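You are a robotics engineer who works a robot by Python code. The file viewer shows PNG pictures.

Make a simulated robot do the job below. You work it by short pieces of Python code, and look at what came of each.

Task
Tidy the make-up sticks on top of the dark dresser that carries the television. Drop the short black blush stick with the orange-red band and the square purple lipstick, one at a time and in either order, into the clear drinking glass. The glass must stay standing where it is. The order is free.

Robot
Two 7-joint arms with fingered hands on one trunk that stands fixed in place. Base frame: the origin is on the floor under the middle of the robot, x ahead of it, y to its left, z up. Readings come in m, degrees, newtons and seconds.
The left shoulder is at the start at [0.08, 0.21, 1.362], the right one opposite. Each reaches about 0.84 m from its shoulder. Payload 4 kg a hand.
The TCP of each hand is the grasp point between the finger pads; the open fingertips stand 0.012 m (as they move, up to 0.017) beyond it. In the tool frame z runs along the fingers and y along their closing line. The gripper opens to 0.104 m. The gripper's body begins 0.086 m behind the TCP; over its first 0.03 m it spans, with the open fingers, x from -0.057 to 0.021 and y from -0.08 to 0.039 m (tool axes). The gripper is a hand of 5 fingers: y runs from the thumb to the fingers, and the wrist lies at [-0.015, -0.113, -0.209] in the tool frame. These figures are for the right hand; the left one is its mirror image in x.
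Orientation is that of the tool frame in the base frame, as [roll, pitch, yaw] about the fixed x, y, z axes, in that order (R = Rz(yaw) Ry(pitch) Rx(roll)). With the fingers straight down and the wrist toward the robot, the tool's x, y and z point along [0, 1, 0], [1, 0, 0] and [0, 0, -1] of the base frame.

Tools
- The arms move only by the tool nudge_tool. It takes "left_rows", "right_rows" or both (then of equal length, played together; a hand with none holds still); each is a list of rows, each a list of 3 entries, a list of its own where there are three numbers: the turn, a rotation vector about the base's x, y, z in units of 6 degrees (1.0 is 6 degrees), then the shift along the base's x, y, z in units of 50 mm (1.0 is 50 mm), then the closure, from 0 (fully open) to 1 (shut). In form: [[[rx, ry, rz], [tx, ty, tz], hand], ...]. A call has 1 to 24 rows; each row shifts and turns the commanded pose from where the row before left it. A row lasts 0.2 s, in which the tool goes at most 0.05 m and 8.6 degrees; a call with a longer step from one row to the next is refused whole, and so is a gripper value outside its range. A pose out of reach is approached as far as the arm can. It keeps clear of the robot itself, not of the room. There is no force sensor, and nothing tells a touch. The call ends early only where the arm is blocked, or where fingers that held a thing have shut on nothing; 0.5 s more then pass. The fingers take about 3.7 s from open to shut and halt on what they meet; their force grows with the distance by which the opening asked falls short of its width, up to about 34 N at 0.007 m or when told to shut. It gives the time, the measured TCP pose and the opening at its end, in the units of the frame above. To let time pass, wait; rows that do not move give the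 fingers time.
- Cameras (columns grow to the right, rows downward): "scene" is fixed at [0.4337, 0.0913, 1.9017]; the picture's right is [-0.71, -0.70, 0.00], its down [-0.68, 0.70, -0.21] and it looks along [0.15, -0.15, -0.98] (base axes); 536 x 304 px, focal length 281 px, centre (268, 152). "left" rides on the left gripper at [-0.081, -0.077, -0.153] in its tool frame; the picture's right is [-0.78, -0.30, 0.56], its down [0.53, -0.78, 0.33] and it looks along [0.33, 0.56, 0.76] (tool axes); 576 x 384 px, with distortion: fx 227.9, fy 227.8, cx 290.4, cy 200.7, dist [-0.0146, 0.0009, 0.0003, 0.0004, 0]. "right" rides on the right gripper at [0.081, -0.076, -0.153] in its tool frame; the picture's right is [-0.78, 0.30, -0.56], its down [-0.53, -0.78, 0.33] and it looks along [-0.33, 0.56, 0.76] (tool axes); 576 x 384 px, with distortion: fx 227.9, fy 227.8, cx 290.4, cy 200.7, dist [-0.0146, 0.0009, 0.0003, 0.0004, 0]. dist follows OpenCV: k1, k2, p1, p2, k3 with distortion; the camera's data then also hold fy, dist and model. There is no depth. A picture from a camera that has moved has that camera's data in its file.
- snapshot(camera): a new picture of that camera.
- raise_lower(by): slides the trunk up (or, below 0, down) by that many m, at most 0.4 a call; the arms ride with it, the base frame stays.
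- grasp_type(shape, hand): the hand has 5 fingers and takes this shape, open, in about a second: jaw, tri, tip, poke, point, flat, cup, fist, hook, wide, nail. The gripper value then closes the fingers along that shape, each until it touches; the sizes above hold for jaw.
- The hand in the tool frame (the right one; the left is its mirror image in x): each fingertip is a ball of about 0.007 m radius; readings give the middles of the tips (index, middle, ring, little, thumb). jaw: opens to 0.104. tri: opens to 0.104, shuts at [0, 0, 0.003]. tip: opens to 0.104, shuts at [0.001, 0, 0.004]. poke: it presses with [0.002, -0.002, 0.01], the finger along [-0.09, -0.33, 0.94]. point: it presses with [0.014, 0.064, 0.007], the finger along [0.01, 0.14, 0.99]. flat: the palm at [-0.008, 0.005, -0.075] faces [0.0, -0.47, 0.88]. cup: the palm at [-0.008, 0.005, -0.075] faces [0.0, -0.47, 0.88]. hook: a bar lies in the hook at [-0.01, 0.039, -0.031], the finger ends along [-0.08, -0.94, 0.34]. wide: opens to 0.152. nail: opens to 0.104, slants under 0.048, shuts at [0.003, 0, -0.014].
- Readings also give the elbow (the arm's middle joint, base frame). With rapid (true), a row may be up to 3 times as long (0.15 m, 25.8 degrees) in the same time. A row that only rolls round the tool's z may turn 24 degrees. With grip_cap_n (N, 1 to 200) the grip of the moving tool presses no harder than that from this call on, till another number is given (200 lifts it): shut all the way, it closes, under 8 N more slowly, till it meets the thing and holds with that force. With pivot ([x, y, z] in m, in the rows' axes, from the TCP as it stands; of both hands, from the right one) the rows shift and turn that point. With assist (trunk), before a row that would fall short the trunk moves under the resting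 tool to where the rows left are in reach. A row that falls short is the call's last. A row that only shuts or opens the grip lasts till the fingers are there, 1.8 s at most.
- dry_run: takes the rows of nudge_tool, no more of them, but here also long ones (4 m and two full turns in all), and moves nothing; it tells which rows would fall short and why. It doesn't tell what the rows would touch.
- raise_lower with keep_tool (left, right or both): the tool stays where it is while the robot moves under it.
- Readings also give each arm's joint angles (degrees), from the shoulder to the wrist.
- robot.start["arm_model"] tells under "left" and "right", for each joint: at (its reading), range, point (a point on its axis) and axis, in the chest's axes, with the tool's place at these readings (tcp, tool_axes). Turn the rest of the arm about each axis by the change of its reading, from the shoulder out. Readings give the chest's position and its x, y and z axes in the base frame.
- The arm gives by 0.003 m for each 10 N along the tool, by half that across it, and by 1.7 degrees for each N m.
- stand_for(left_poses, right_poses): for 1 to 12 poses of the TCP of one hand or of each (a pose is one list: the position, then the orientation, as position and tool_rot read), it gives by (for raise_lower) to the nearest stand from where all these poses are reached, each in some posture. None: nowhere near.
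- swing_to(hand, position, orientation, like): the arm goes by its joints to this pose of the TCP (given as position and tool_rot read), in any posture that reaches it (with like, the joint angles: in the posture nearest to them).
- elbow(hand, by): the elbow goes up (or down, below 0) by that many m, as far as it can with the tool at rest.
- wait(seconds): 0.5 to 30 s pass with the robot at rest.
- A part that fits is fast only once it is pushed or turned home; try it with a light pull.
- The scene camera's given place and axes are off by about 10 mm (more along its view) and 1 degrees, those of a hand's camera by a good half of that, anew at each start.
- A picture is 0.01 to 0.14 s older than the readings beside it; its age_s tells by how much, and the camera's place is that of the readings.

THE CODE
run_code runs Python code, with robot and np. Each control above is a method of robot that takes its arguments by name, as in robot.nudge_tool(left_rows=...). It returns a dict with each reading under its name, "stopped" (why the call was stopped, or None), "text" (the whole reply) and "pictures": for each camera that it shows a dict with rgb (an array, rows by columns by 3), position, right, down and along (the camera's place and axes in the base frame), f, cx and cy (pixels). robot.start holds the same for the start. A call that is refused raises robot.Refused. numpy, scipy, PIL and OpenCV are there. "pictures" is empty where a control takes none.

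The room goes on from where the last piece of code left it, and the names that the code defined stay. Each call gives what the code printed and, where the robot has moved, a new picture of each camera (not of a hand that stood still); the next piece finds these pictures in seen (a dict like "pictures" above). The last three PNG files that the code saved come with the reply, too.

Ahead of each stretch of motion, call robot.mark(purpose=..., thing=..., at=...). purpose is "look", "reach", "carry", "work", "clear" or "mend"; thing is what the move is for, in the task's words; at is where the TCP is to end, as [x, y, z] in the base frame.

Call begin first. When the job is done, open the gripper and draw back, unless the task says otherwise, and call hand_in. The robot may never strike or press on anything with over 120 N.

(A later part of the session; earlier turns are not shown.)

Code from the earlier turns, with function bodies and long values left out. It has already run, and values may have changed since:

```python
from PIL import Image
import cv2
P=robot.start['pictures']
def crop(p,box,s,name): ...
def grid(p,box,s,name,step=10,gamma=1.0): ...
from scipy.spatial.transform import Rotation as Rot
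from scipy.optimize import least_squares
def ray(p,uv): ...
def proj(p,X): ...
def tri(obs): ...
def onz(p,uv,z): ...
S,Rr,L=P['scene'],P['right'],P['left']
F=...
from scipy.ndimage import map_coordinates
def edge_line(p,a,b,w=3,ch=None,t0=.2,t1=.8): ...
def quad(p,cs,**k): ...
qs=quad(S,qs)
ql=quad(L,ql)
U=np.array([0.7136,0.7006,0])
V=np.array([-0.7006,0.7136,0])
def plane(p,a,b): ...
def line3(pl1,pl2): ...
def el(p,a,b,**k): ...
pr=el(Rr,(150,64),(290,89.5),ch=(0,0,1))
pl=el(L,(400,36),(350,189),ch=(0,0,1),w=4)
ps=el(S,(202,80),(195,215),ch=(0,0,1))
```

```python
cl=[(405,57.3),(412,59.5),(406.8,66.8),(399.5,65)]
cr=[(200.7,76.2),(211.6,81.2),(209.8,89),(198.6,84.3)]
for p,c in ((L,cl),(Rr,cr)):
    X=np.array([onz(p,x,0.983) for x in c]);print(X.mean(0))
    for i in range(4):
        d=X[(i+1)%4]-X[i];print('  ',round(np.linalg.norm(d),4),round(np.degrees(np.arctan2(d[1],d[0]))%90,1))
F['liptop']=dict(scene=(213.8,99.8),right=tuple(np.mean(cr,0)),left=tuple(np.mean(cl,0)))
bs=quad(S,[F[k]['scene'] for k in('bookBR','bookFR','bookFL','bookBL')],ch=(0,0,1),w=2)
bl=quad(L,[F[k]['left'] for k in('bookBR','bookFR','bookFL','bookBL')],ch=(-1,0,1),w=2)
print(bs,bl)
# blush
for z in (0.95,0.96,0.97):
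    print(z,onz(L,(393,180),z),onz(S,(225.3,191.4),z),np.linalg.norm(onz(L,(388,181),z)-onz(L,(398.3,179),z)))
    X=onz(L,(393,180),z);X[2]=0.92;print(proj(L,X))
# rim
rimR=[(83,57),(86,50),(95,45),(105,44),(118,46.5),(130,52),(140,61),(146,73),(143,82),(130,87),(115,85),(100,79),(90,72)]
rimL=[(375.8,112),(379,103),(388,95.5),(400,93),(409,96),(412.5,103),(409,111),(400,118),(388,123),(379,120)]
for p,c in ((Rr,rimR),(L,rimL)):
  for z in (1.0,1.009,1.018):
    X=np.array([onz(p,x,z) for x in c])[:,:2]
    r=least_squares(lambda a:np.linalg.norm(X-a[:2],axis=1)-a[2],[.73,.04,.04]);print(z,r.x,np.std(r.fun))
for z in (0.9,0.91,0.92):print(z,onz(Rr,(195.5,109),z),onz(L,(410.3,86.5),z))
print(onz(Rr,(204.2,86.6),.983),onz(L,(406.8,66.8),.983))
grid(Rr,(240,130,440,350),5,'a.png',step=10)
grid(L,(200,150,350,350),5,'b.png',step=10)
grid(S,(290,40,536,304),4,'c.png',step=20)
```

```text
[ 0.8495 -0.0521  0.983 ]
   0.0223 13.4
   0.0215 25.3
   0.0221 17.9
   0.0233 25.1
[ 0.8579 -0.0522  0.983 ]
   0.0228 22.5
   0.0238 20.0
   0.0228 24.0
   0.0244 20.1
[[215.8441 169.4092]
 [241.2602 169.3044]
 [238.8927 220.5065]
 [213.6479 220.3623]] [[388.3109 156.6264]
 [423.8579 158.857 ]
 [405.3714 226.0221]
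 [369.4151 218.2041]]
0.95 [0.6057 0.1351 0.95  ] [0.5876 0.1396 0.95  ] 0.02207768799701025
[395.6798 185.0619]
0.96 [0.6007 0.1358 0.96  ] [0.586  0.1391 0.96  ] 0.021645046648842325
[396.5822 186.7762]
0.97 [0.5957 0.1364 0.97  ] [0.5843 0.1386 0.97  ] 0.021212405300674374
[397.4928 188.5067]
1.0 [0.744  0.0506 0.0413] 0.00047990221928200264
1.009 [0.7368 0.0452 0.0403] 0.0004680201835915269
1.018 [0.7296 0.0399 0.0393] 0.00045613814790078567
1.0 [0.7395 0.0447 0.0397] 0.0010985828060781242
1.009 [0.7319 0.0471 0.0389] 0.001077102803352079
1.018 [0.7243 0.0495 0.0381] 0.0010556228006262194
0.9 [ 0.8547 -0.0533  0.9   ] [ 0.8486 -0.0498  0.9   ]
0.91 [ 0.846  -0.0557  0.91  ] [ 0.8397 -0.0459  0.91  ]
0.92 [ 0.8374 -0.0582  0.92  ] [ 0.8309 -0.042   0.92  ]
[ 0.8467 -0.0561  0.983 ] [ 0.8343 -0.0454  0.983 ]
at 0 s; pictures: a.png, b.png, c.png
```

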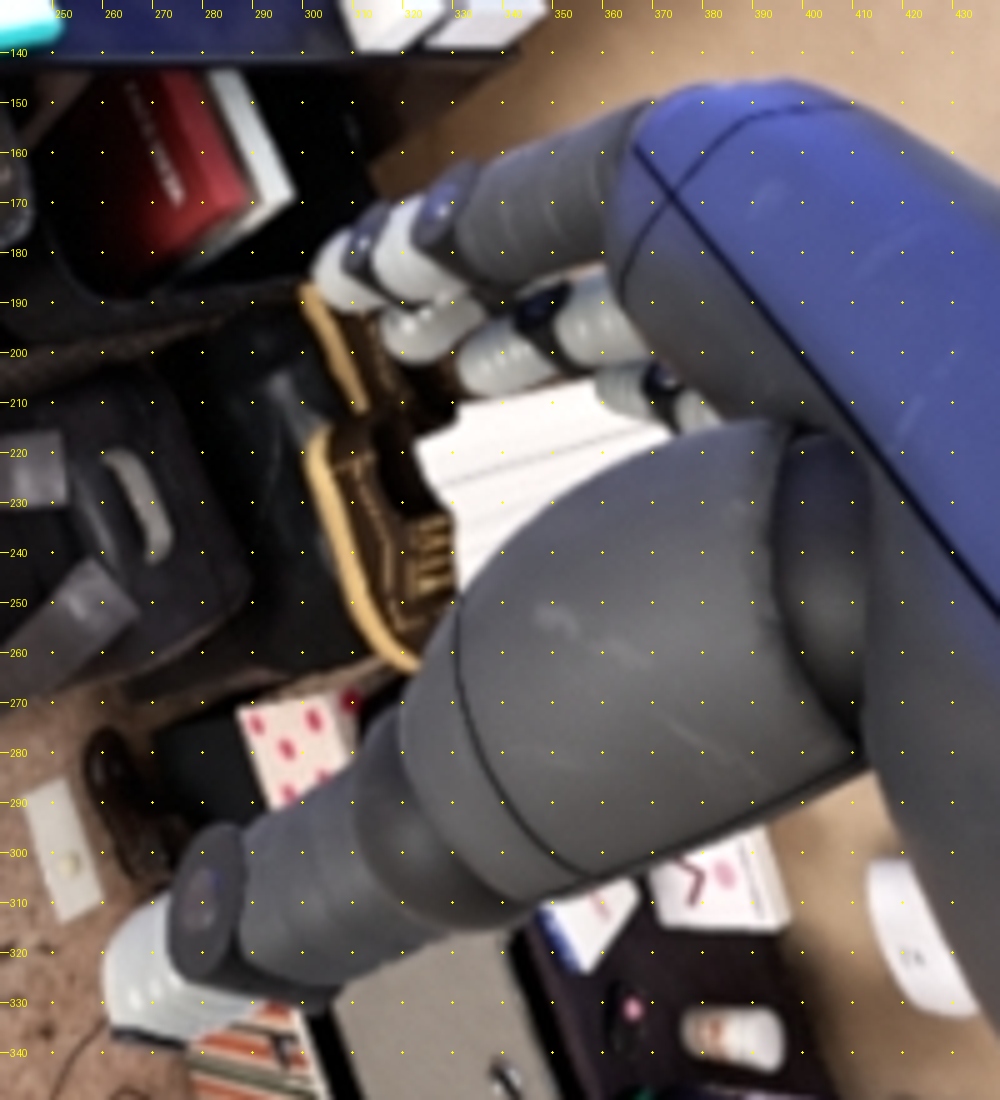

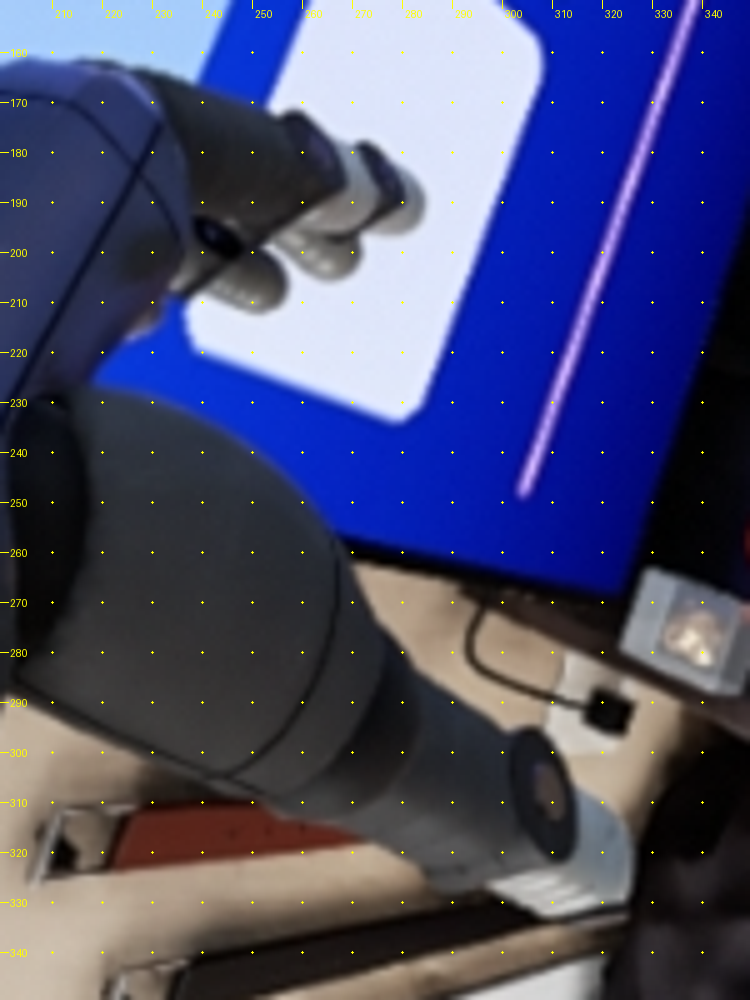

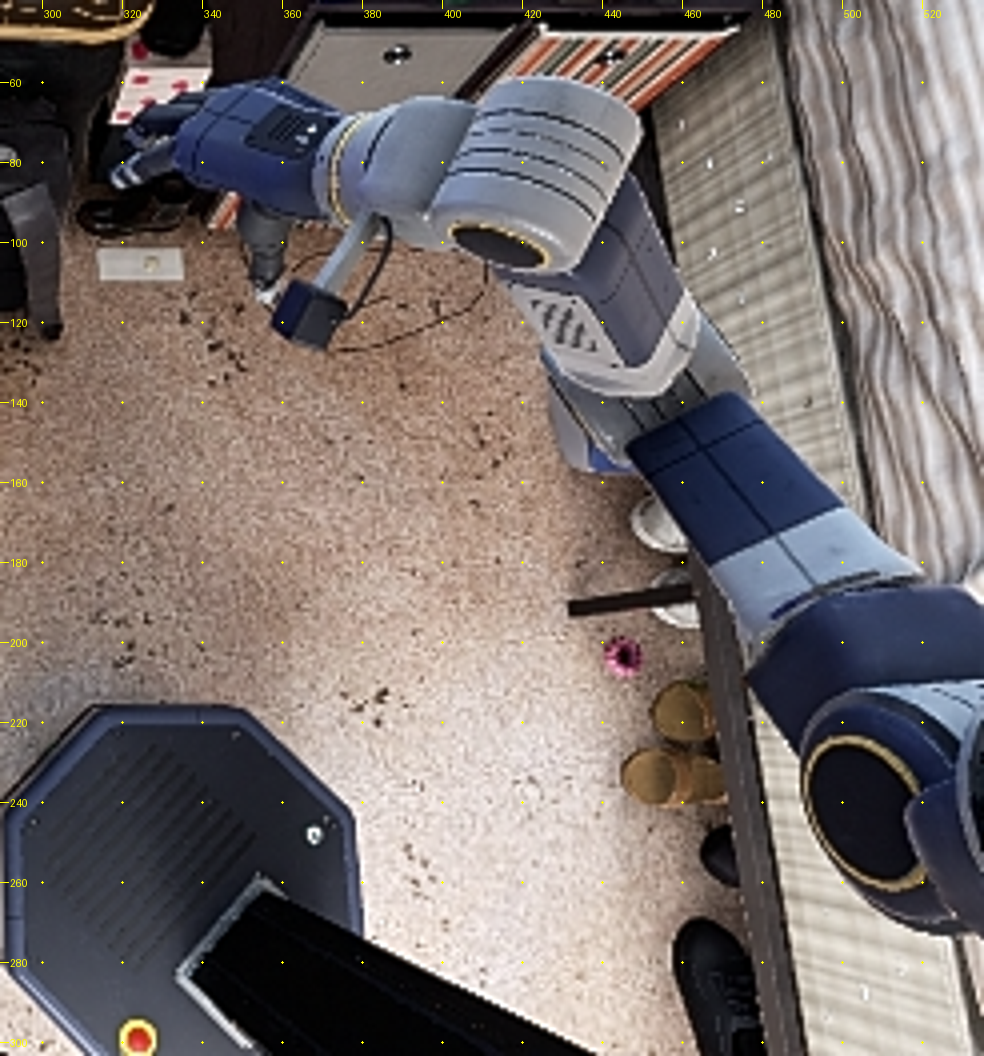

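```python
st=robot.start
def Rm(rpy):return Rot.from_euler('xyz',rpy,degrees=True).as_matrix()
def rpy(R):return Rot.from_matrix(R).as_euler('xyz',degrees=True)
def tips(r,h):return np.array(r[h+'_position'])+np.array(r[h+'_fingertips'])@Rm(r[h+'_tool_rot']).T
for h in('left','right'):
    print(h,proj(P[h],tips(st,h)),proj(S,tips(st,h)))
print(st.keys())
AM=st['arm_model']
def fk(h,q,chest):
    m=AM[h];R=np.eye(3);t=np.zeros(3);pts=[]
    for i in range(7):
        p=np.array(m['point'][i]);a=np.array(m['axis'][i]);a=a/np.linalg.norm(a)
        pts.append(R@p+t+chest)
        Ri=Rot.from_rotvec(a*np.radians(q[i]-m['at'][i])).as_matrix()
        t=R@(p-Ri@p)+t;R=R@Ri
    return R@np.array(m['tcp'])+t+chest,R@np.array(m['tool_axes']).T,np.array(pts)
ch0=np.array(st['chest position'])
for h in('left','right'):
    p,R,pts=fk(h,st[h+'_joint angles'],ch0);print(p,pts,np.linalg.norm(pts[3]-pts[1]),np.linalg.norm(pts[5]-pts[3]),R.T@(pts[5]-p))
def side(head,pitch,roll=0,h='right'):
    a,b=np.radians([head,pitch])
    z=np.array([np.cos(a)*np.cos(b),np.sin(a)*np.cos(b),-np.sin(b)]);y=np.array([np.sin(a),-np.cos(a),0])*(1 if h=='right' else -1)
    return np.stack([np.cross(y,z),y,z],1)@Rot.from_euler('x',roll,degrees=True).as_matrix()
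def pose(p,R):return [float(x) for x in p]+[float(x) for x in rpy(R)]
for head in (21,28):
  for pitch in (10,20,25,30,35,40,45,55):
    r=robot.stand_for(right_poses=[pose([0.853,-0.052,0.972],side(head,pitch))]);print(head,pitch,r['text'][:200])
```

```text
left [[278.1606 185.7853]
 [265.4322 195.7395]
 [249.8044 202.0097]
 [225.7283 207.1529]
 [317.0468 318.5043]] [[196.9544 250.2707]
 [190.565  256.5059]
 [183.1276 262.5786]
 [175.694  271.6743]
 [235.2945 296.9423]]
right [[301.6741 189.6275]
 [314.0133 198.6064]
 [329.2601 206.0456]
 [354.4988 209.785 ]
 [262.1034 322.6146]] [[314.4961  82.318 ]
 [318.2019  78.1039]
 [322.7141  73.3093]
 [328.6088  66.3576]
 [348.9068 109.6308]]
dict_keys(['stopped', 'text', 'clock', 'left_position', 'left_tool_rot', 'left_width', 'left_shape', 'left_fingertips', 'left_joint angles', 'left_elbow', 'right_position', 'right_tool_rot', 'right_width', 'right_shape', 'right_fingertips', 'right_joint angles', 'right_elbow', 'trunk travel left (down, up)', 'chest position', 'chest axes', 'pictures', 'arm_model'])
[0.4232 0.2495 1.3095] [[0.0799 0.2106 1.4312]
 [0.08   0.2106 1.3612]
 [0.1303 0.2841 1.3484]
 [0.2354 0.4615 1.3035]
 [0.2484 0.3901 1.3695]
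 [0.3089 0.2643 1.5183]
 [0.3512 0.2643 1.4625]] 0.300695411205859 0.30066740860737007 [ 0.015  -0.1135 -0.2092]
[ 0.5255 -0.2469  1.2124] [[ 0.0799 -0.2094  1.4312]
 [ 0.08   -0.2094  1.3612]
 [ 0.1379 -0.2598  1.3141]
 [ 0.2584 -0.3823  1.1917]
 [ 0.2965 -0.3371  1.27  ]
 [ 0.411  -0.262   1.4211]
 [ 0.4535 -0.2619  1.3654]] 0.3007499957778843 0.30062729478488937 [-0.015  -0.1134 -0.2092]
21 10 by: None
21 20 by: None
21 25 by: None
21 30 by: None
21 35 by: None
21 40 by: None
21 45 by: None
21 55 by: None
28 10 by: -0.3
28 20 by: -0.3
28 25 by: None
28 30 by: None
28 35 by: None
28 40 by: None
28 45 by: None
28 55 by: None
at 0 s; pictures: scene
```

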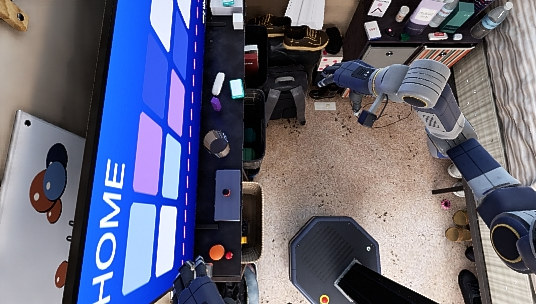

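```python
Z=np.array([0,0,1.])
cur=st
def getpose(h,r=None):
    r=r or cur;return np.array(r[h+'_position'],float),Rm(r[h+'_tool_rot'])
def lean(deg,head=-45.5):
    a=np.radians(head);y=np.array([np.cos(a),np.sin(a),0]);u=np.array([-np.sin(a),np.cos(a),0]);b=np.radians(deg)
    z=-Z*np.cos(b)+u*np.sin(b);return np.stack([np.cross(y,z),y,z],1)
def to_rows(p0,R0,poses):
    rows=[]
    for p,R,c in poses:
        rows.append([[float(x) for x in np.degrees(Rot.from_matrix(R@R0.T).as_rotvec())/6],[float(x) for x in (p-p0)/0.05],float(c)]);p0,R0=p,R
    return rows
from math import comb
def path(p0,R0,ctrl,R1,c0,c1,n,rs=(0,1),cs=(0,1)):
    C=[np.array(p0,float)]+[np.array(c,float) for c in ctrl];m=len(C)-1
    rv=Rot.from_matrix(R1@R0.T).as_rotvec();out=[]
    sm=lambda t:(lambda x:x*x*(3-2*x))(float(np.clip(t,0,1)))
    for i in range(1,n+1):
        t=i/n;s=sm(t)
        p=sum(comb(m,k)*s**k*(1-s)**(m-k)*C[k] for k in range(m+1))
        out.append((p,Rot.from_rotvec(rv*sm((t-rs[0])/(rs[1]-rs[0]))).as_matrix()@R0,c0+(c1-c0)*np.clip((t-cs[0])/(cs[1]-cs[0]),0,1)))
    return out
p0,R0=getpose('left')
B=np.array([0.603,0.136,0.945]);G=np.array([0.732,0.046,1.009])
Rg=lean(20);pre=B-0.08*Rg[:,2]
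ps=[(pre,Rg,.45),(B,Rg,.45),(B+[0,0,.13],Rg,.8),(G+[0,0,.07],lean(35),.8),(G,lean(35),.8)]
r=robot.dry_run(left_rows=to_rows(p0,R0,ps));print(r['text']);print(pre)
for head,pitch,z in ((24,15,.972),(26,20,.972),(30,22,.972),(32,25,.972),(36,28,.972),(40,30,.972)):
    r=robot.stand_for(right_poses=[pose([0.851,-0.052,z],side(head,pitch))])
    w=np.array([0.851,-0.052,z])+side(head,pitch)@[-0.015,-0.1134,-0.2092]
    print(head,pitch,r['text'][:200],w,np.linalg.norm(w[:2]-[0.08,-0.21]))
```

```text
every row is in reach
left fingertips at the last pose, as now bent (base frame): [[0.768, 0.002, 1.003], [0.779, 0.012, 1.012], [0.788, 0.019, 1.025], [0.787, 0.022, 1.049], [0.689, 0.089, 1.007]]
[0.5835 0.1168 1.0202]
24 15 by: -0.3 [ 0.6167 -0.0322  1.0117] 0.5654194304235212
26 20 by: -0.3 [ 0.62   -0.0385  1.0295] 0.566568587380664
30 22 by: -0.3 [ 0.6215 -0.0536  1.0365] 0.5635932151795073
32 25 by: -0.3 [ 0.6247 -0.0597  1.0468] 0.5651057959465056
36 28 by: -0.3 [ 0.6292 -0.073   1.057 ] 0.5660494137177645
40 30 by: -0.3 [ 0.6336 -0.0864  1.0636] 0.5672054567698637
at 0 s; pictures: scene
```

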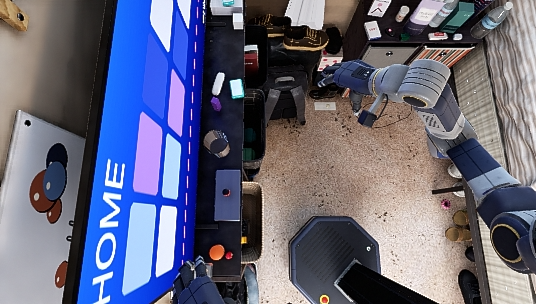

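```python
robot.mark(purpose="reach",thing="black blush stick with the orange-red band",at=[0.603,0.136,0.945])
cur=robot.grasp_type(shape="tri",hand="left");print(cur['left_fingertips'])
p0,R0=getpose('left')
ps=path(p0,R0,[pre+[-0.04,0.0,0.11],pre],Rg,0,0.48,14,rs=(0,.9),cs=(0.05,.9))
rows=to_rows(p0,R0,ps)
d=robot.dry_run(left_rows=rows);print(d['text'])
if d['text'].startswith('every'):
    cur=robot.nudge_tool(left_rows=rows);print(cur['text'])
```

```text
[[-0.0084, 0.058, 0.0031], [0.0086, 0.0592, 0.0048], [0.0251, -0.0074, -0.0502], [0.0357, -0.0098, -0.0554], [-0.0001, -0.0592, 0.0024]]
every row is in reach
left fingertips at the last pose, as now bent (base frame): [[0.617, 0.07, 1.014], [0.629, 0.081, 1.019], [0.58, 0.126, 1.075], [0.585, 0.134, 1.084], [0.54, 0.159, 1.018]]
clock: 4.8
left_position: [0.5813, 0.1161, 1.018]
left_tool_rot: [-180.0, -20.0, 44.6]
left_width: 0.0531
left_shape: tri
left_fingertips: [[-0.0094, 0.0338, 0.0037], [0.0094, 0.034, 0.0042], [0.0251, -0.0067, -0.0545], [0.0359, -0.0072, -0.062], [0.0005, -0.035, 0.0028]]
left_joint angles: [39.5, 63.7, -92.3, 87.6, 40.1, -51.5, 6.2]
left_elbow: [0.2746, 0.3957, 1.2321]
right_position: [0.5281, -0.2471, 1.2099]
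right_tool_rot: [-179.9, -0.2, 90.0]
right_width: 0.1037
right_shape: jaw
right_fingertips: [[0.0055, 0.0575, 0.003], [-0.0115, 0.0591, 0.0049], [-0.0279, 0.0588, 0.0], [-0.0432, 0.0568, -0.0195], [-0.0001, -0.0591, 0.0023]]
right_joint angles: [41.1, 58.4, -41.8, 103.5, 37.5, -104.5, 22.5]
right_elbow: [0.2571, -0.3835, 1.1921]
left joints allow a turn about the tool's z of: [150.0, -190.0]
trunk travel left (down, up): [-0.737, 0.103]
chest position: [0.004, 0.0003, 1.3607]
chest axes: [[1.0, 0.0, -0.0029], [0.0, 1.0, 0.0002], [0.0029, -0.0002, 1.0]]
at 5 s; pictures: scene, left
```

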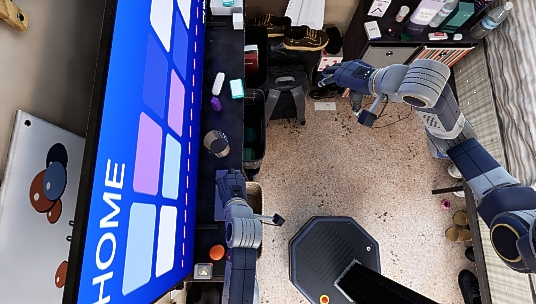

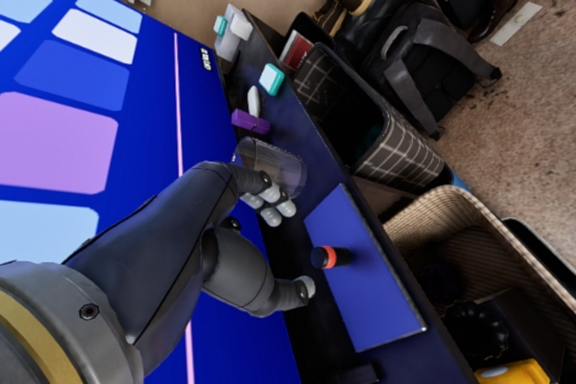

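```python
L1=seen['left'];S1=seen['scene'];r1=cur
print(proj(L1,tips(cur,'left')))
print(proj(L1,np.array([[.603,.136,.955],[.603,.136,.92],G])))
grid(L1,(235,175,365,310),8,'a.png',step=10,gamma=0.6)
grid(L1,(215,40,365,235),6,'b.png',step=10,gamma=0.6)
grid(L1,(303,236,360,278),18,'c.png',step=5,gamma=0.5)
```

```text
[[289.1827 203.3411]
 [273.7752 214.074 ]
 [217.1868 250.5734]
 [196.9993 256.9667]
 [305.2861 282.2302]]
[[321.5087 255.1588]
 [342.8907 254.7215]
 [238.8215 163.1698]]
at 5 s; pictures: a.png, b.png, c.png
```

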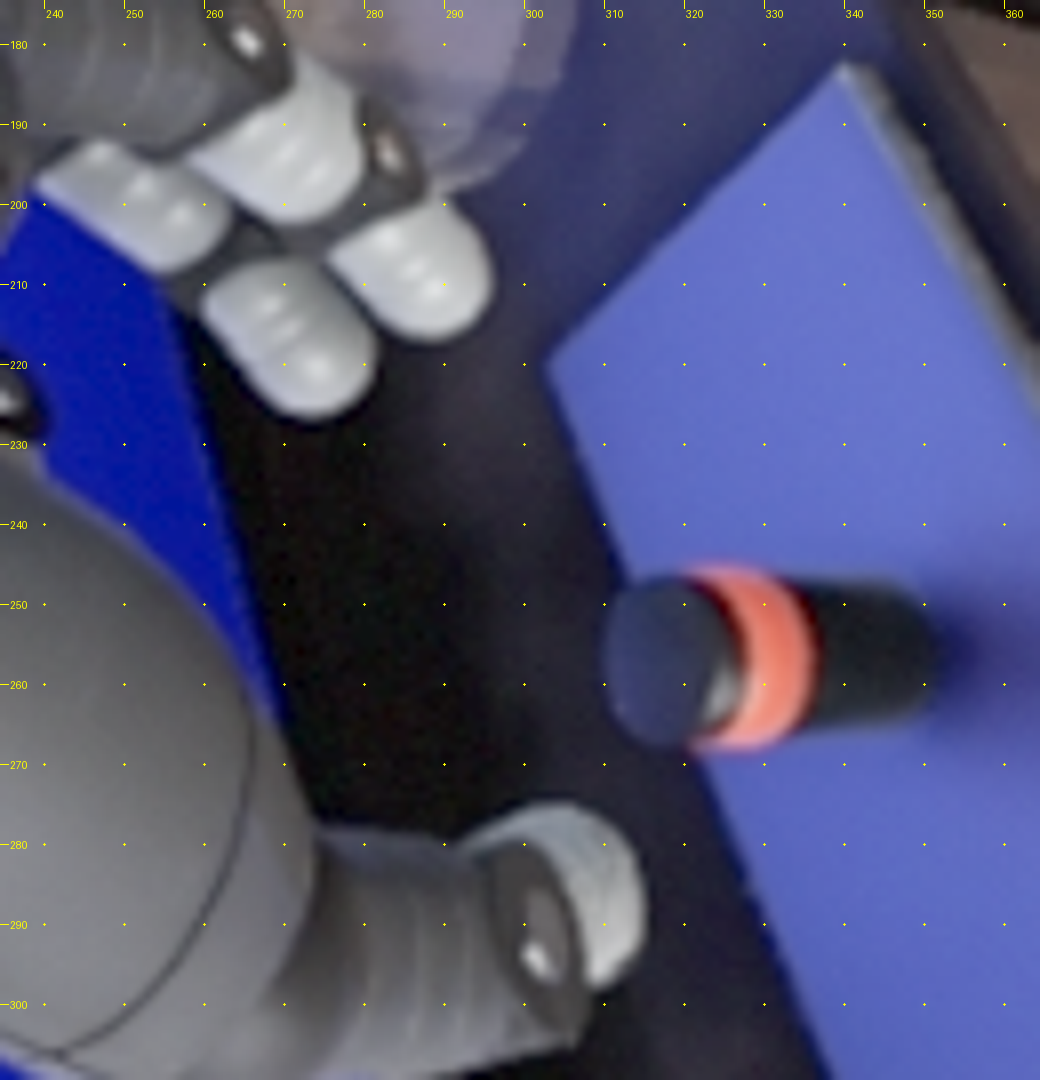

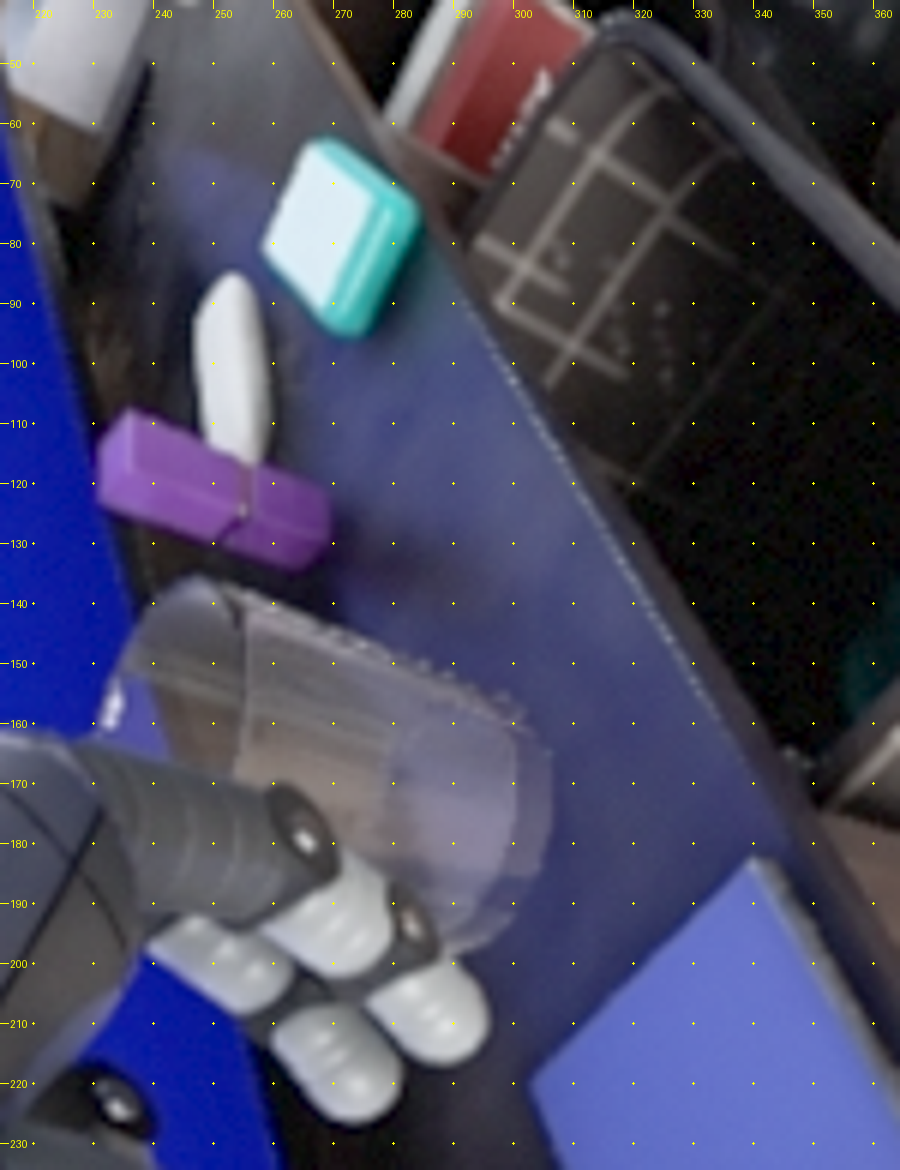

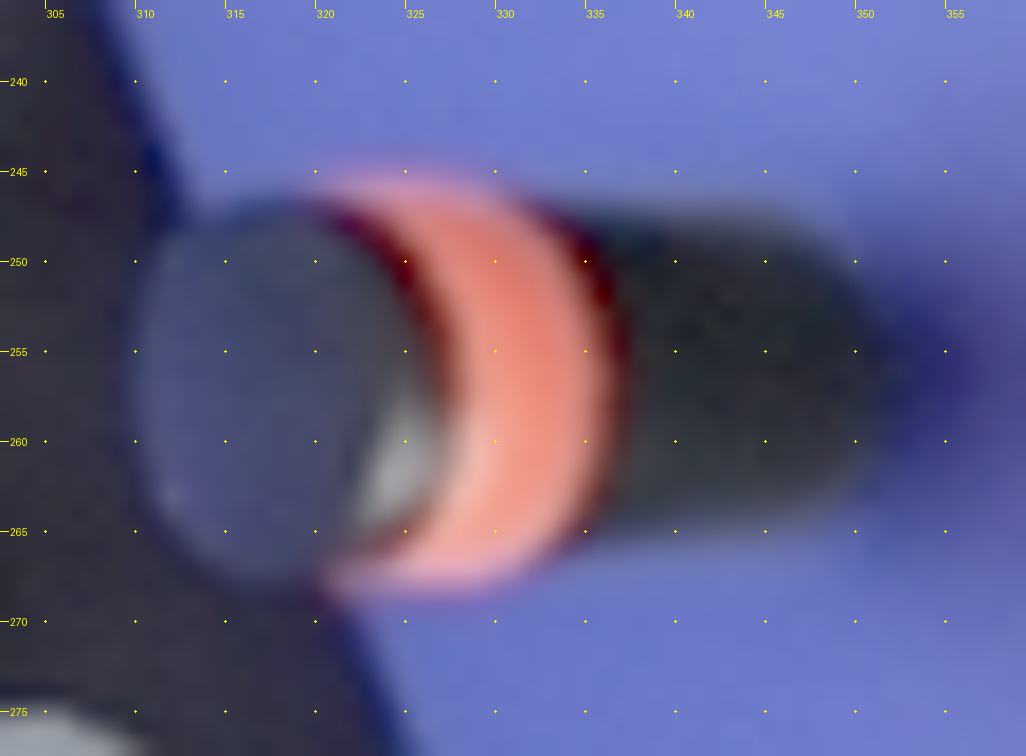

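```python
b1=quad(L1,[(302.7,220),(339.5,182.5),(423,328),(356,352)],ch=(-1,0,1),w=2.5);print(b1)
views={'S':('scene',S),'R0':('right',Rr),'L0':('left',L),'L1':('left',L1)}
obs=[]  # name, view, uv, sigma
def add(n,**k):
    sg=k.pop('sg',0.6)
    for v,uv in k.items():obs.append((n,v,np.array(uv,float),sg))
add('liptop',S=(213.8,99.8),R0=np.mean(cr,0),L0=np.mean(cl,0),L1=(233.5,115.2))
add('teal',S=(235.8,87.2),R0=(236.3,127.8),L0=(444.5,50.6),L1=(267.3,77))
add('bookBR',S=bs[0],R0=(57.7,92.8),L0=bl[0],L1=b1[0])
add('bookFR',S=(240,169.3),R0=(66.3,134.7),L0=bl[1],L1=b1[1])
add('bookFL',S=(239.2,220),L0=bl[2],L1=b1[2])
add('bookBL',S=(213.7,219.8),L0=bl[3],L1=b1[3])
add('blushtop',S=(225.3,191.4),L0=(393,180),L1=(316.5,257.3))
for i in range(4):add('tile%d'%i,S=qs[i],L0=ql[i])
known=[]
def addtips(v,r,h,d,sg=1.3):
    T=tips(r,h)
    for i,uv in d.items():known.append((T[i],v,np.array(uv,float),sg))
addtips('L0',st,'left',{0:(277.5,189.5),1:(264.8,198.5),2:(250.3,205)})
addtips('L1',r1,'left',{0:(288,209),1:(273.5,218.5),4:(304,286)})
addtips('R0',st,'right',{0:(309.5,184.5),1:(323,194.7),2:(338,202)})
def adj(p,x):
    M=np.stack([p['right'],p['down'],p['along']],1);q=dict(p)
    q['position']=np.array(p['position'])+M@x[:3];M=M@Rot.from_rotvec(x[3:]).as_matrix()
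    q['right'],q['down'],q['along']=M.T;return q
def BA():
    names=sorted({o[0] for o in obs});ci={'scene':0,'left':1,'right':2}
    X0=[tri([(views[v][1],uv) for n,v,uv,s in obs if n==k])[0] for k in names]
    def un(x):
        return {v:adj(p,x[6*ci[c]:6*ci[c]+6]) for v,(c,p) in views.items()},dict(zip(names,x[18:].reshape(-1,3)))
    def f(x):
        W,X=un(x);r=[]
        for n,v,uv,s in obs:r+=list((proj(W[v],X[n])-uv)/s)
        for T,v,uv,s in known:r+=list((proj(W[v],T)-uv)/s)
        r+=list(x[:18]/np.array([.01,.01,.02]+[.017]*3+([.005]*3+[.01]*3)*2))
        zs=np.array([X[k][2] for k in names if k.startswith('book')]);r+=list((zs-zs.mean())/.0005)
        return np.array(r)
    s=least_squares(f,np.r_[np.zeros(18),np.ravel(X0)]);W,X=un(s.x)
    C=np.sqrt(np.diag(np.linalg.inv(s.jac.T@s.jac)))
    print('rms',np.sqrt(np.mean(s.fun**2)),np.abs(s.fun).max());print(s.x[:18].reshape(3,6))
    for i,k in enumerate(names):print(k,X[k],round(X[k]@U,4),C[18+3*i:21+3*i])
    return W,X,{c:s.x[6*i:6*i+6] for c,i in ci.items()}
W,X,CAL=BA()
def fitrim(lst):
    def f(a):return np.concatenate([np.linalg.norm(np.array([onz(W[v],x,a[2]) for x in c])[:,:2]-a[:2],axis=1)-a[3] for v,c in lst])
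    r=least_squares(f,[.73,.045,1.01,.04]);return r.x,np.std(r.fun)
print(fitrim([('R0',rimR),('L0',rimL)]))
zb=X['bookFR'][2];print('base',onz(W['L1'],(344.5,256.2),zb))
zt=X['blushtop'][2];print('dia',np.linalg.norm(onz(W['L1'],(317,246.7),zt)-onz(W['L1'],(317,268),zt)))
```

```text
[[303.3897 219.3236]
 [339.6127 182.6992]
 [422.0239 328.3901]
 [355.0128 351.7758]]
rms 0.4600152258186037 1.6254304911037831
[[-0.0099  0.0031  0.0325  0.0111  0.0011  0.0034]
 [ 0.0003 -0.0052 -0.0032 -0.0073  0.0026  0.0057]
 [-0.0078  0.0038  0.0037 -0.0011  0.0011  0.0019]]
blushtop [0.5958 0.1333 0.9684] 0.5185 [0.0027 0.0009 0.0026]
bookBL [0.5639 0.2252 0.922 ] 0.5602 [0.0025 0.0012 0.0023]
bookBR [0.6793 0.1058 0.9219] 0.5588 [0.0029 0.0009 0.0023]
bookFL [0.5067 0.1677 0.9221] 0.4791 [0.0021 0.0011 0.0023]
bookFR [0.6232 0.0496 0.9219] 0.4794 [0.0025 0.0008 0.0023]
liptop [ 0.8425 -0.0537  0.9865] 0.5636 [0.0035 0.0016 0.002 ]
teal [ 0.8466 -0.1515  0.9302] 0.4979 [0.0038 0.0019 0.0024]
tile0 [0.7381 0.1214 1.2641] 0.6118 [0.0054 0.0018 0.0032]
tile1 [0.739  0.1216 1.1527] 0.6125 [0.005  0.0016 0.0044]
tile2 [0.6373 0.224  1.1539] 0.6117 [0.0047 0.0016 0.0053]
tile3 [0.6359 0.2233 1.2657] 0.6103 [0.0051 0.0017 0.0039]
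(array([0.7301, 0.0435, 1.0072, 0.0393]), np.float64(0.0012302547734992014))
base [0.5974 0.134  0.9219]
dia 0.021104273620610185
at 5 s; pictures: none, as the robot has not moved
```

```python
B=np.array([0.5955,0.1328,0.9585])
robot.mark(purpose="reach",thing="black blush stick with the orange-red band",at=B.tolist())
p0,R0=getpose('left');Rg=lean(15)
cur=robot.nudge_tool(left_rows=to_rows(p0,R0,path(p0,R0,[B+[0,0,.03],B],Rg,.48,.48,6)));print(cur['text'][:420])
```

```text
clock: 6.3
left_position: [0.5953, 0.1314, 0.9578]
left_tool_rot: [-179.9, -15.1, 44.3]
left_width: 0.0532
left_shape: tri
left_fingertips: [[-0.0094, 0.0338, 0.0037], [0.0094, 0.034, 0.0042], [0.0251, -0.0067, -0.0545], [0.0359, -0.0072, -0.062], [0.0005, -0.035, 0.0028]]
left_joint angles: [39.2, 60.1, -94.5, 75.5, 48.5, -41.0, -3.6]
left_elbow: [0.2699, 0.3891, 1.2134]
right_position: [0.5281, -0.247, 1.2098]
righ
at 6 s; pictures: scene, left
```

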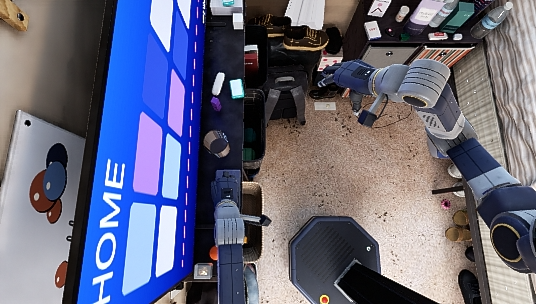

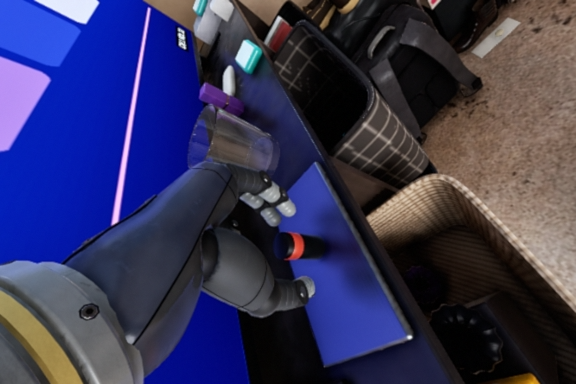

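```python
L2=seen['left'];r2=cur;views['L2']=('left',L2)
w=adj(L2,CAL['left'])
bk=['bookBR','bookFR','bookFL','bookBL']
pb=proj(w,np.array([X[k] for k in bk]));print(pb)
print(proj(w,X['blushtop']),proj(w,X['liptop']),proj(w,X['teal']))
grid(L2,(255,190,345,305),9,'a.png',step=10,gamma=0.5)
grid(L2,(180,35,330,180),7,'b.png',step=10,gamma=0.6)
grid(L2,(310,315,425,380),7,'c.png',step=10,gamma=0.6)
```

```text
[[271.2705 206.6277]
 [313.6027 161.0444]
 [406.5202 336.0263]
 [322.331  365.9229]]
[278.6295 244.8276] [201.1674  89.8189] [243.3245  53.406 ]
at 6 s; pictures: a.png, b.png, c.png
```

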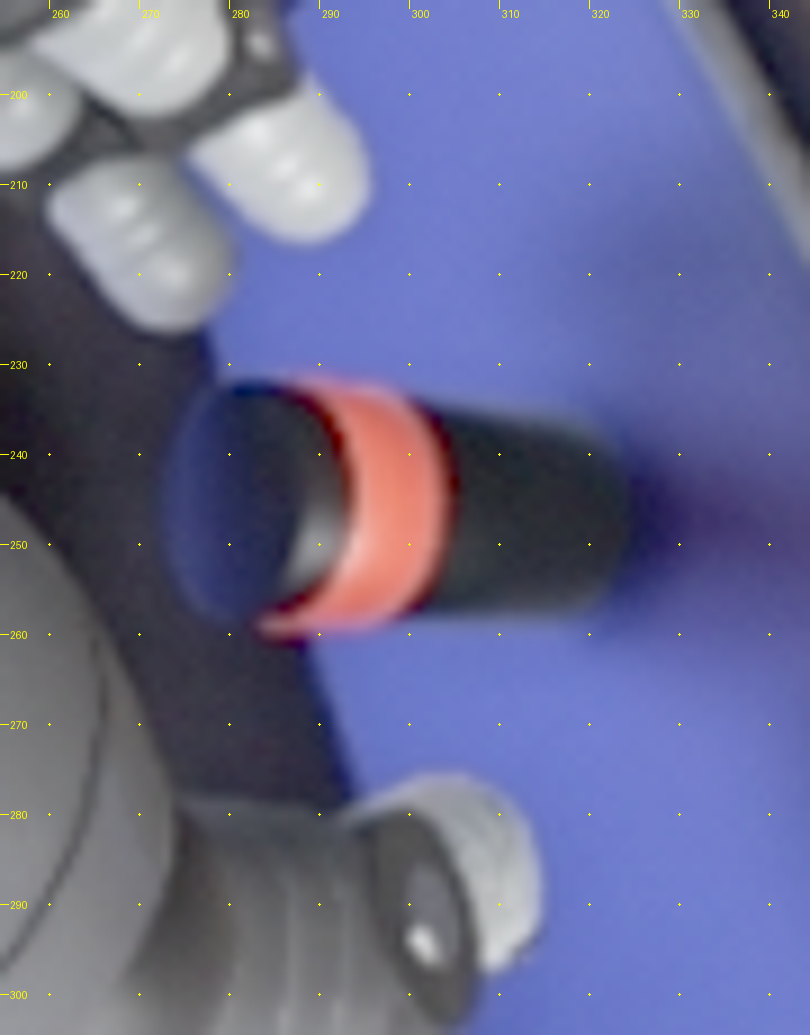

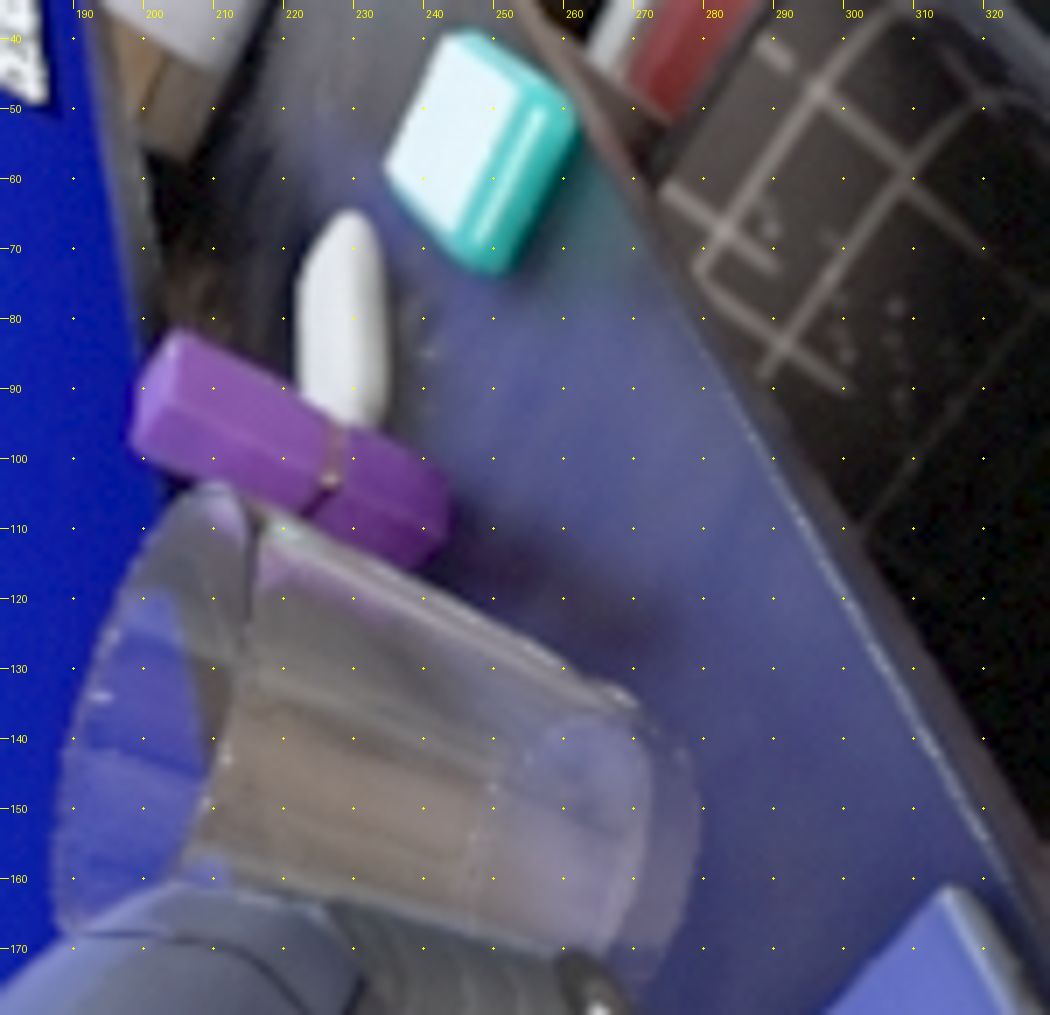

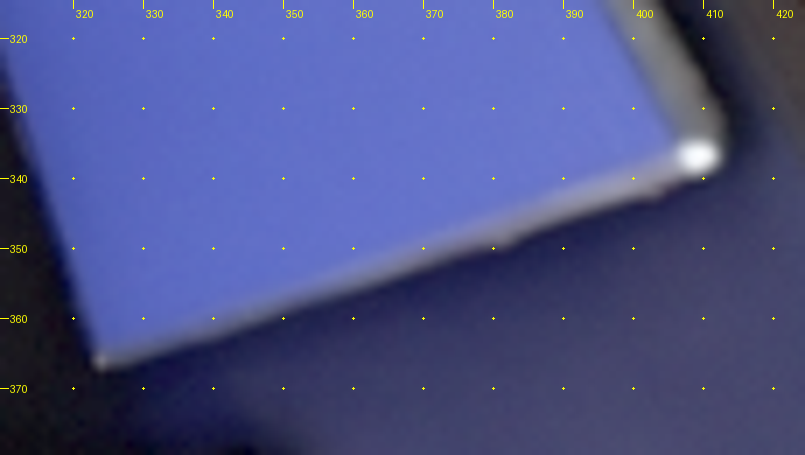

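```python
add('blushtop',L2=(280.3,245.3));add('liptop',L2=(201.7,90.2));add('teal',L2=(244,54))
add('bookFR',L2=(314.3,161.8));add('bookFL',L2=(407,336.3));add('bookBL',L2=(323.2,365.8))
W,X,CAL=BA()
rimL2=[(187,155),(189,139),(194,125),(202,109.5),(210,103),(215.5,113),(214.5,127),(211.8,143),(206,157)]
print(fitrim([('R0',rimR),('L0',rimL),('L2',rimL2)]))
p0,R0=getpose('left');c=X['blushtop'].copy();c[2]=0.955;loc=R0.T@(c-p0);print('in tool',loc)
if abs(loc[0])<0.003 and abs(loc[1])<0.004:
    cur=robot.nudge_tool(left_rows=[[[0,0,0],[0,0,0],1.0]],grip_cap_n=10);print(cur['text'][:420])
```

```text
rms 0.4812679623847254 1.6004402951613417
[[-0.0096  0.0024  0.0309  0.0109  0.0007 -0.0008]
 [ 0.0001 -0.0064 -0.004  -0.0117  0.0032  0.0028]
 [-0.008   0.0042  0.0036  0.0008  0.0021  0.0008]]
blushtop [0.5961 0.1335 0.9668] 0.5189 [0.0024 0.0007 0.0022]
bookBL [0.563  0.2253 0.9214] 0.5596 [0.002  0.0011 0.002 ]
bookBR [0.6794 0.106  0.9213] 0.5591 [0.0025 0.0008 0.002 ]
bookFL [0.5059 0.1675 0.9215] 0.4784 [0.0018 0.0009 0.002 ]
bookFR [0.6232 0.0496 0.9213] 0.4795 [0.0022 0.0007 0.002 ]
liptop [ 0.8437 -0.0531  0.9857] 0.5649 [0.0032 0.0014 0.0017]
teal [ 0.8486 -0.1513  0.9288] 0.4995 [0.0035 0.0017 0.0019]
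tile0 [0.7386 0.1222 1.264 ] 0.6126 [0.0053 0.0017 0.0032]
tile1 [0.7393 0.1223 1.1524] 0.6132 [0.0049 0.0015 0.0043]
tile2 [0.6369 0.2244 1.1541] 0.6116 [0.0045 0.0016 0.0053]
tile3 [0.6356 0.2237 1.2661] 0.6102 [0.0049 0.0017 0.0039]
(array([0.7308, 0.0441, 1.0059, 0.04  ]), np.float64(0.0015252827495137408))
in tool [ 0.0013 -0.0009  0.0032]
clock: 8.6
left_position: [0.5952, 0.1315, 0.9581]
left_tool_rot: [-179.9, -15.1, 44.3]
left_width: 0.0145
left_shape: tri
left_fingertips: [[-0.0098, 0.0139, 0.0039], [0.009, 0.0139, 0.0045], [0.0249, -0.0075, -0.0607], [0.0366, -0.0071, -0.067], [-0.0001, -0.0138, 0.0028]]
left_joint angles: [39.3, 60.1, -94.5, 75.6, 48.4, -41.1, -3.5]
left_elbow: [0.2676, 0.3914, 1.2109]
right_position: [0.528, -0.247, 1.2099]
rig
at 9 s; pictures: scene, left
```

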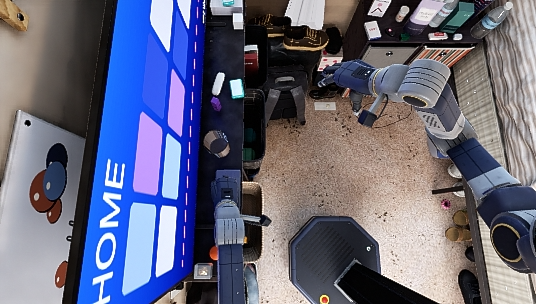

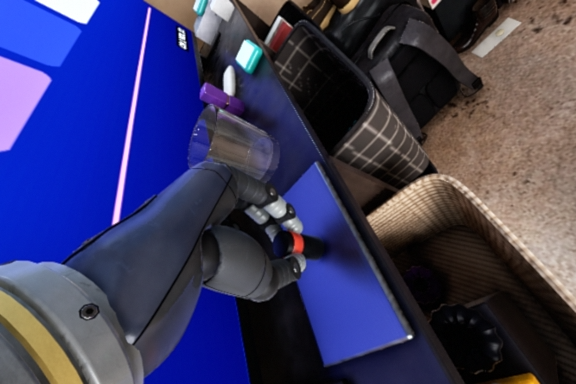

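```python
grid(seen['left'],(215,170,345,310),8,'a.png',step=10,gamma=0.5)
G=np.array([0.7305,0.044,1.007])
p0,R0=getpose('left')
Rd=lean(25);above=G+[0,0,0.062]-0.003*U
ps=path(p0,R0,[p0+[0,0,.12],p0+[0.01,-0.01,.14],above+[-0.01,0.01,.04],above],Rd,1,1,14,rs=(.25,.9))
for p,R,c in ps:print(p,np.linalg.norm((p-G)[:2]).round(3))
rows=to_rows(p0,R0,ps);print(robot.dry_run(left_rows=rows)['text'])
```

```text
[0.5952 0.1315 0.965 ] 0.161
[0.5954 0.1313 0.9829] 0.161
[0.5966 0.1304 1.007 ] 0.159
[0.6    0.1279 1.0323] 0.155
[0.6074 0.1227 1.0551] 0.146
[0.62   0.1142 1.0731] 0.131
[0.6381 0.1022 1.0853] 0.109
[0.6599 0.088  1.0917] 0.083
[0.6824 0.0734 1.0929] 0.056
[0.7021 0.0604 1.0898] 0.033
[0.7163 0.0509 1.0839] 0.016
[0.7244 0.0451 1.077 ] 0.006
[0.7276 0.0426 1.0713] 0.003
[0.7284 0.0419 1.069 ] 0.003
every row is in reach
left fingertips at the last pose, as now bent (base frame): [[0.733, 0.029, 1.063], [0.745, 0.04, 1.071], [0.721, 0.047, 1.137], [0.726, 0.052, 1.147], [0.719, 0.054, 1.068]]
at 9 s; pictures: scene, a.png
```

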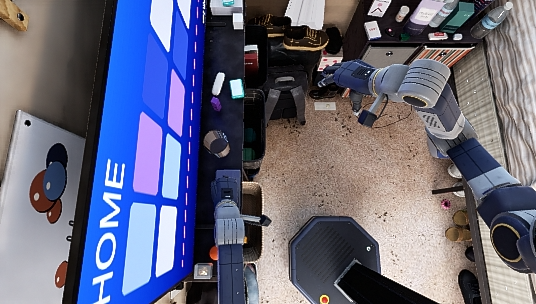

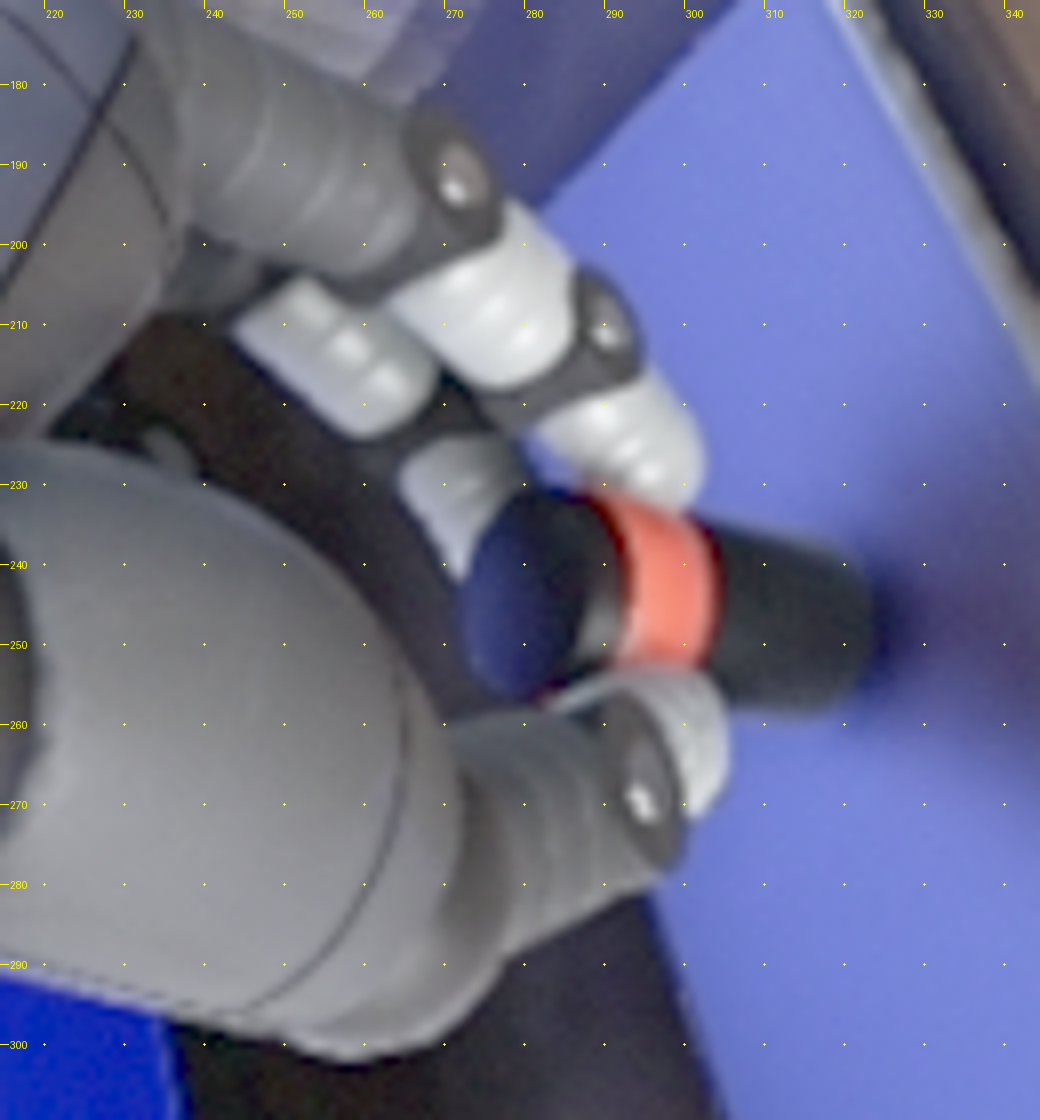

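```python
robot.mark(purpose="carry",thing="black blush stick with the orange-red band",at=[0.7284,0.0419,1.005])
cur=robot.nudge_tool(left_rows=rows);print(cur['stopped'],cur['text'][:420])
```

```text
None clock: 11.9
left_position: [0.7287, 0.0424, 1.072]
left_tool_rot: [179.9, -25.0, 44.4]
left_width: 0.0151
left_shape: tri
left_fingertips: [[-0.0098, 0.0139, 0.0039], [0.009, 0.0139, 0.0045], [0.0246, -0.0046, -0.0665], [0.0373, -0.0063, -0.0695], [0.0005, -0.0162, 0.0029]]
left_joint angles: [7.9, 76.6, -83.7, 45.4, 55.5, -45.1, -7.5]
left_elbow: [0.3681, 0.2685, 1.2915]
right_position: [0.528, -0.2481, 1.2093]
righ
at 12 s; pictures: scene, left
```

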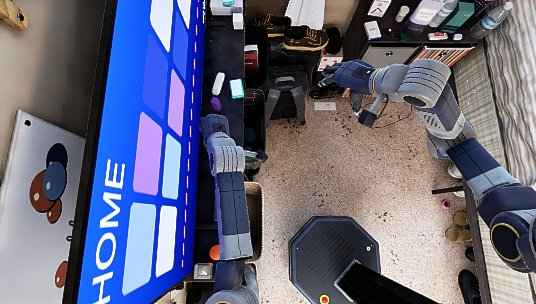

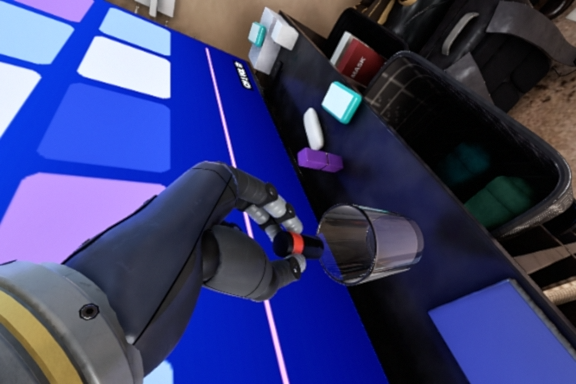

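```python
L3=seen['left'];r3=cur;views['L3']=('left',L3)
w=adj(L3,CAL['left'])
def over(p,w,pts,box,s,name,gamma=.6):
    from PIL import ImageDraw
    grid(p,box,s,name,gamma=gamma);im=Image.open(name);d=ImageDraw.Draw(im)
    for u,v in np.atleast_2d(proj(w,np.array(pts))):
        x,y=(u-box[0]+.5)*s,(v-box[1]+.5)*s;d.ellipse([x-2,y-2,x+2,y+2],fill=(0,255,0))
    im.save(name)
circ=lambda c,r:[c+r*np.array([np.cos(a),np.sin(a),0]) for a in np.linspace(0,2*np.pi,24,endpoint=False)]
over(L3,w,circ(G,.04)+[G],(260,190,435,300),7,'a.png')
over(L3,w,[X['liptop'],X['teal']],(285,75,370,180),10,'b.png')
```

```text
at 12 s; pictures: a.png, b.png
```

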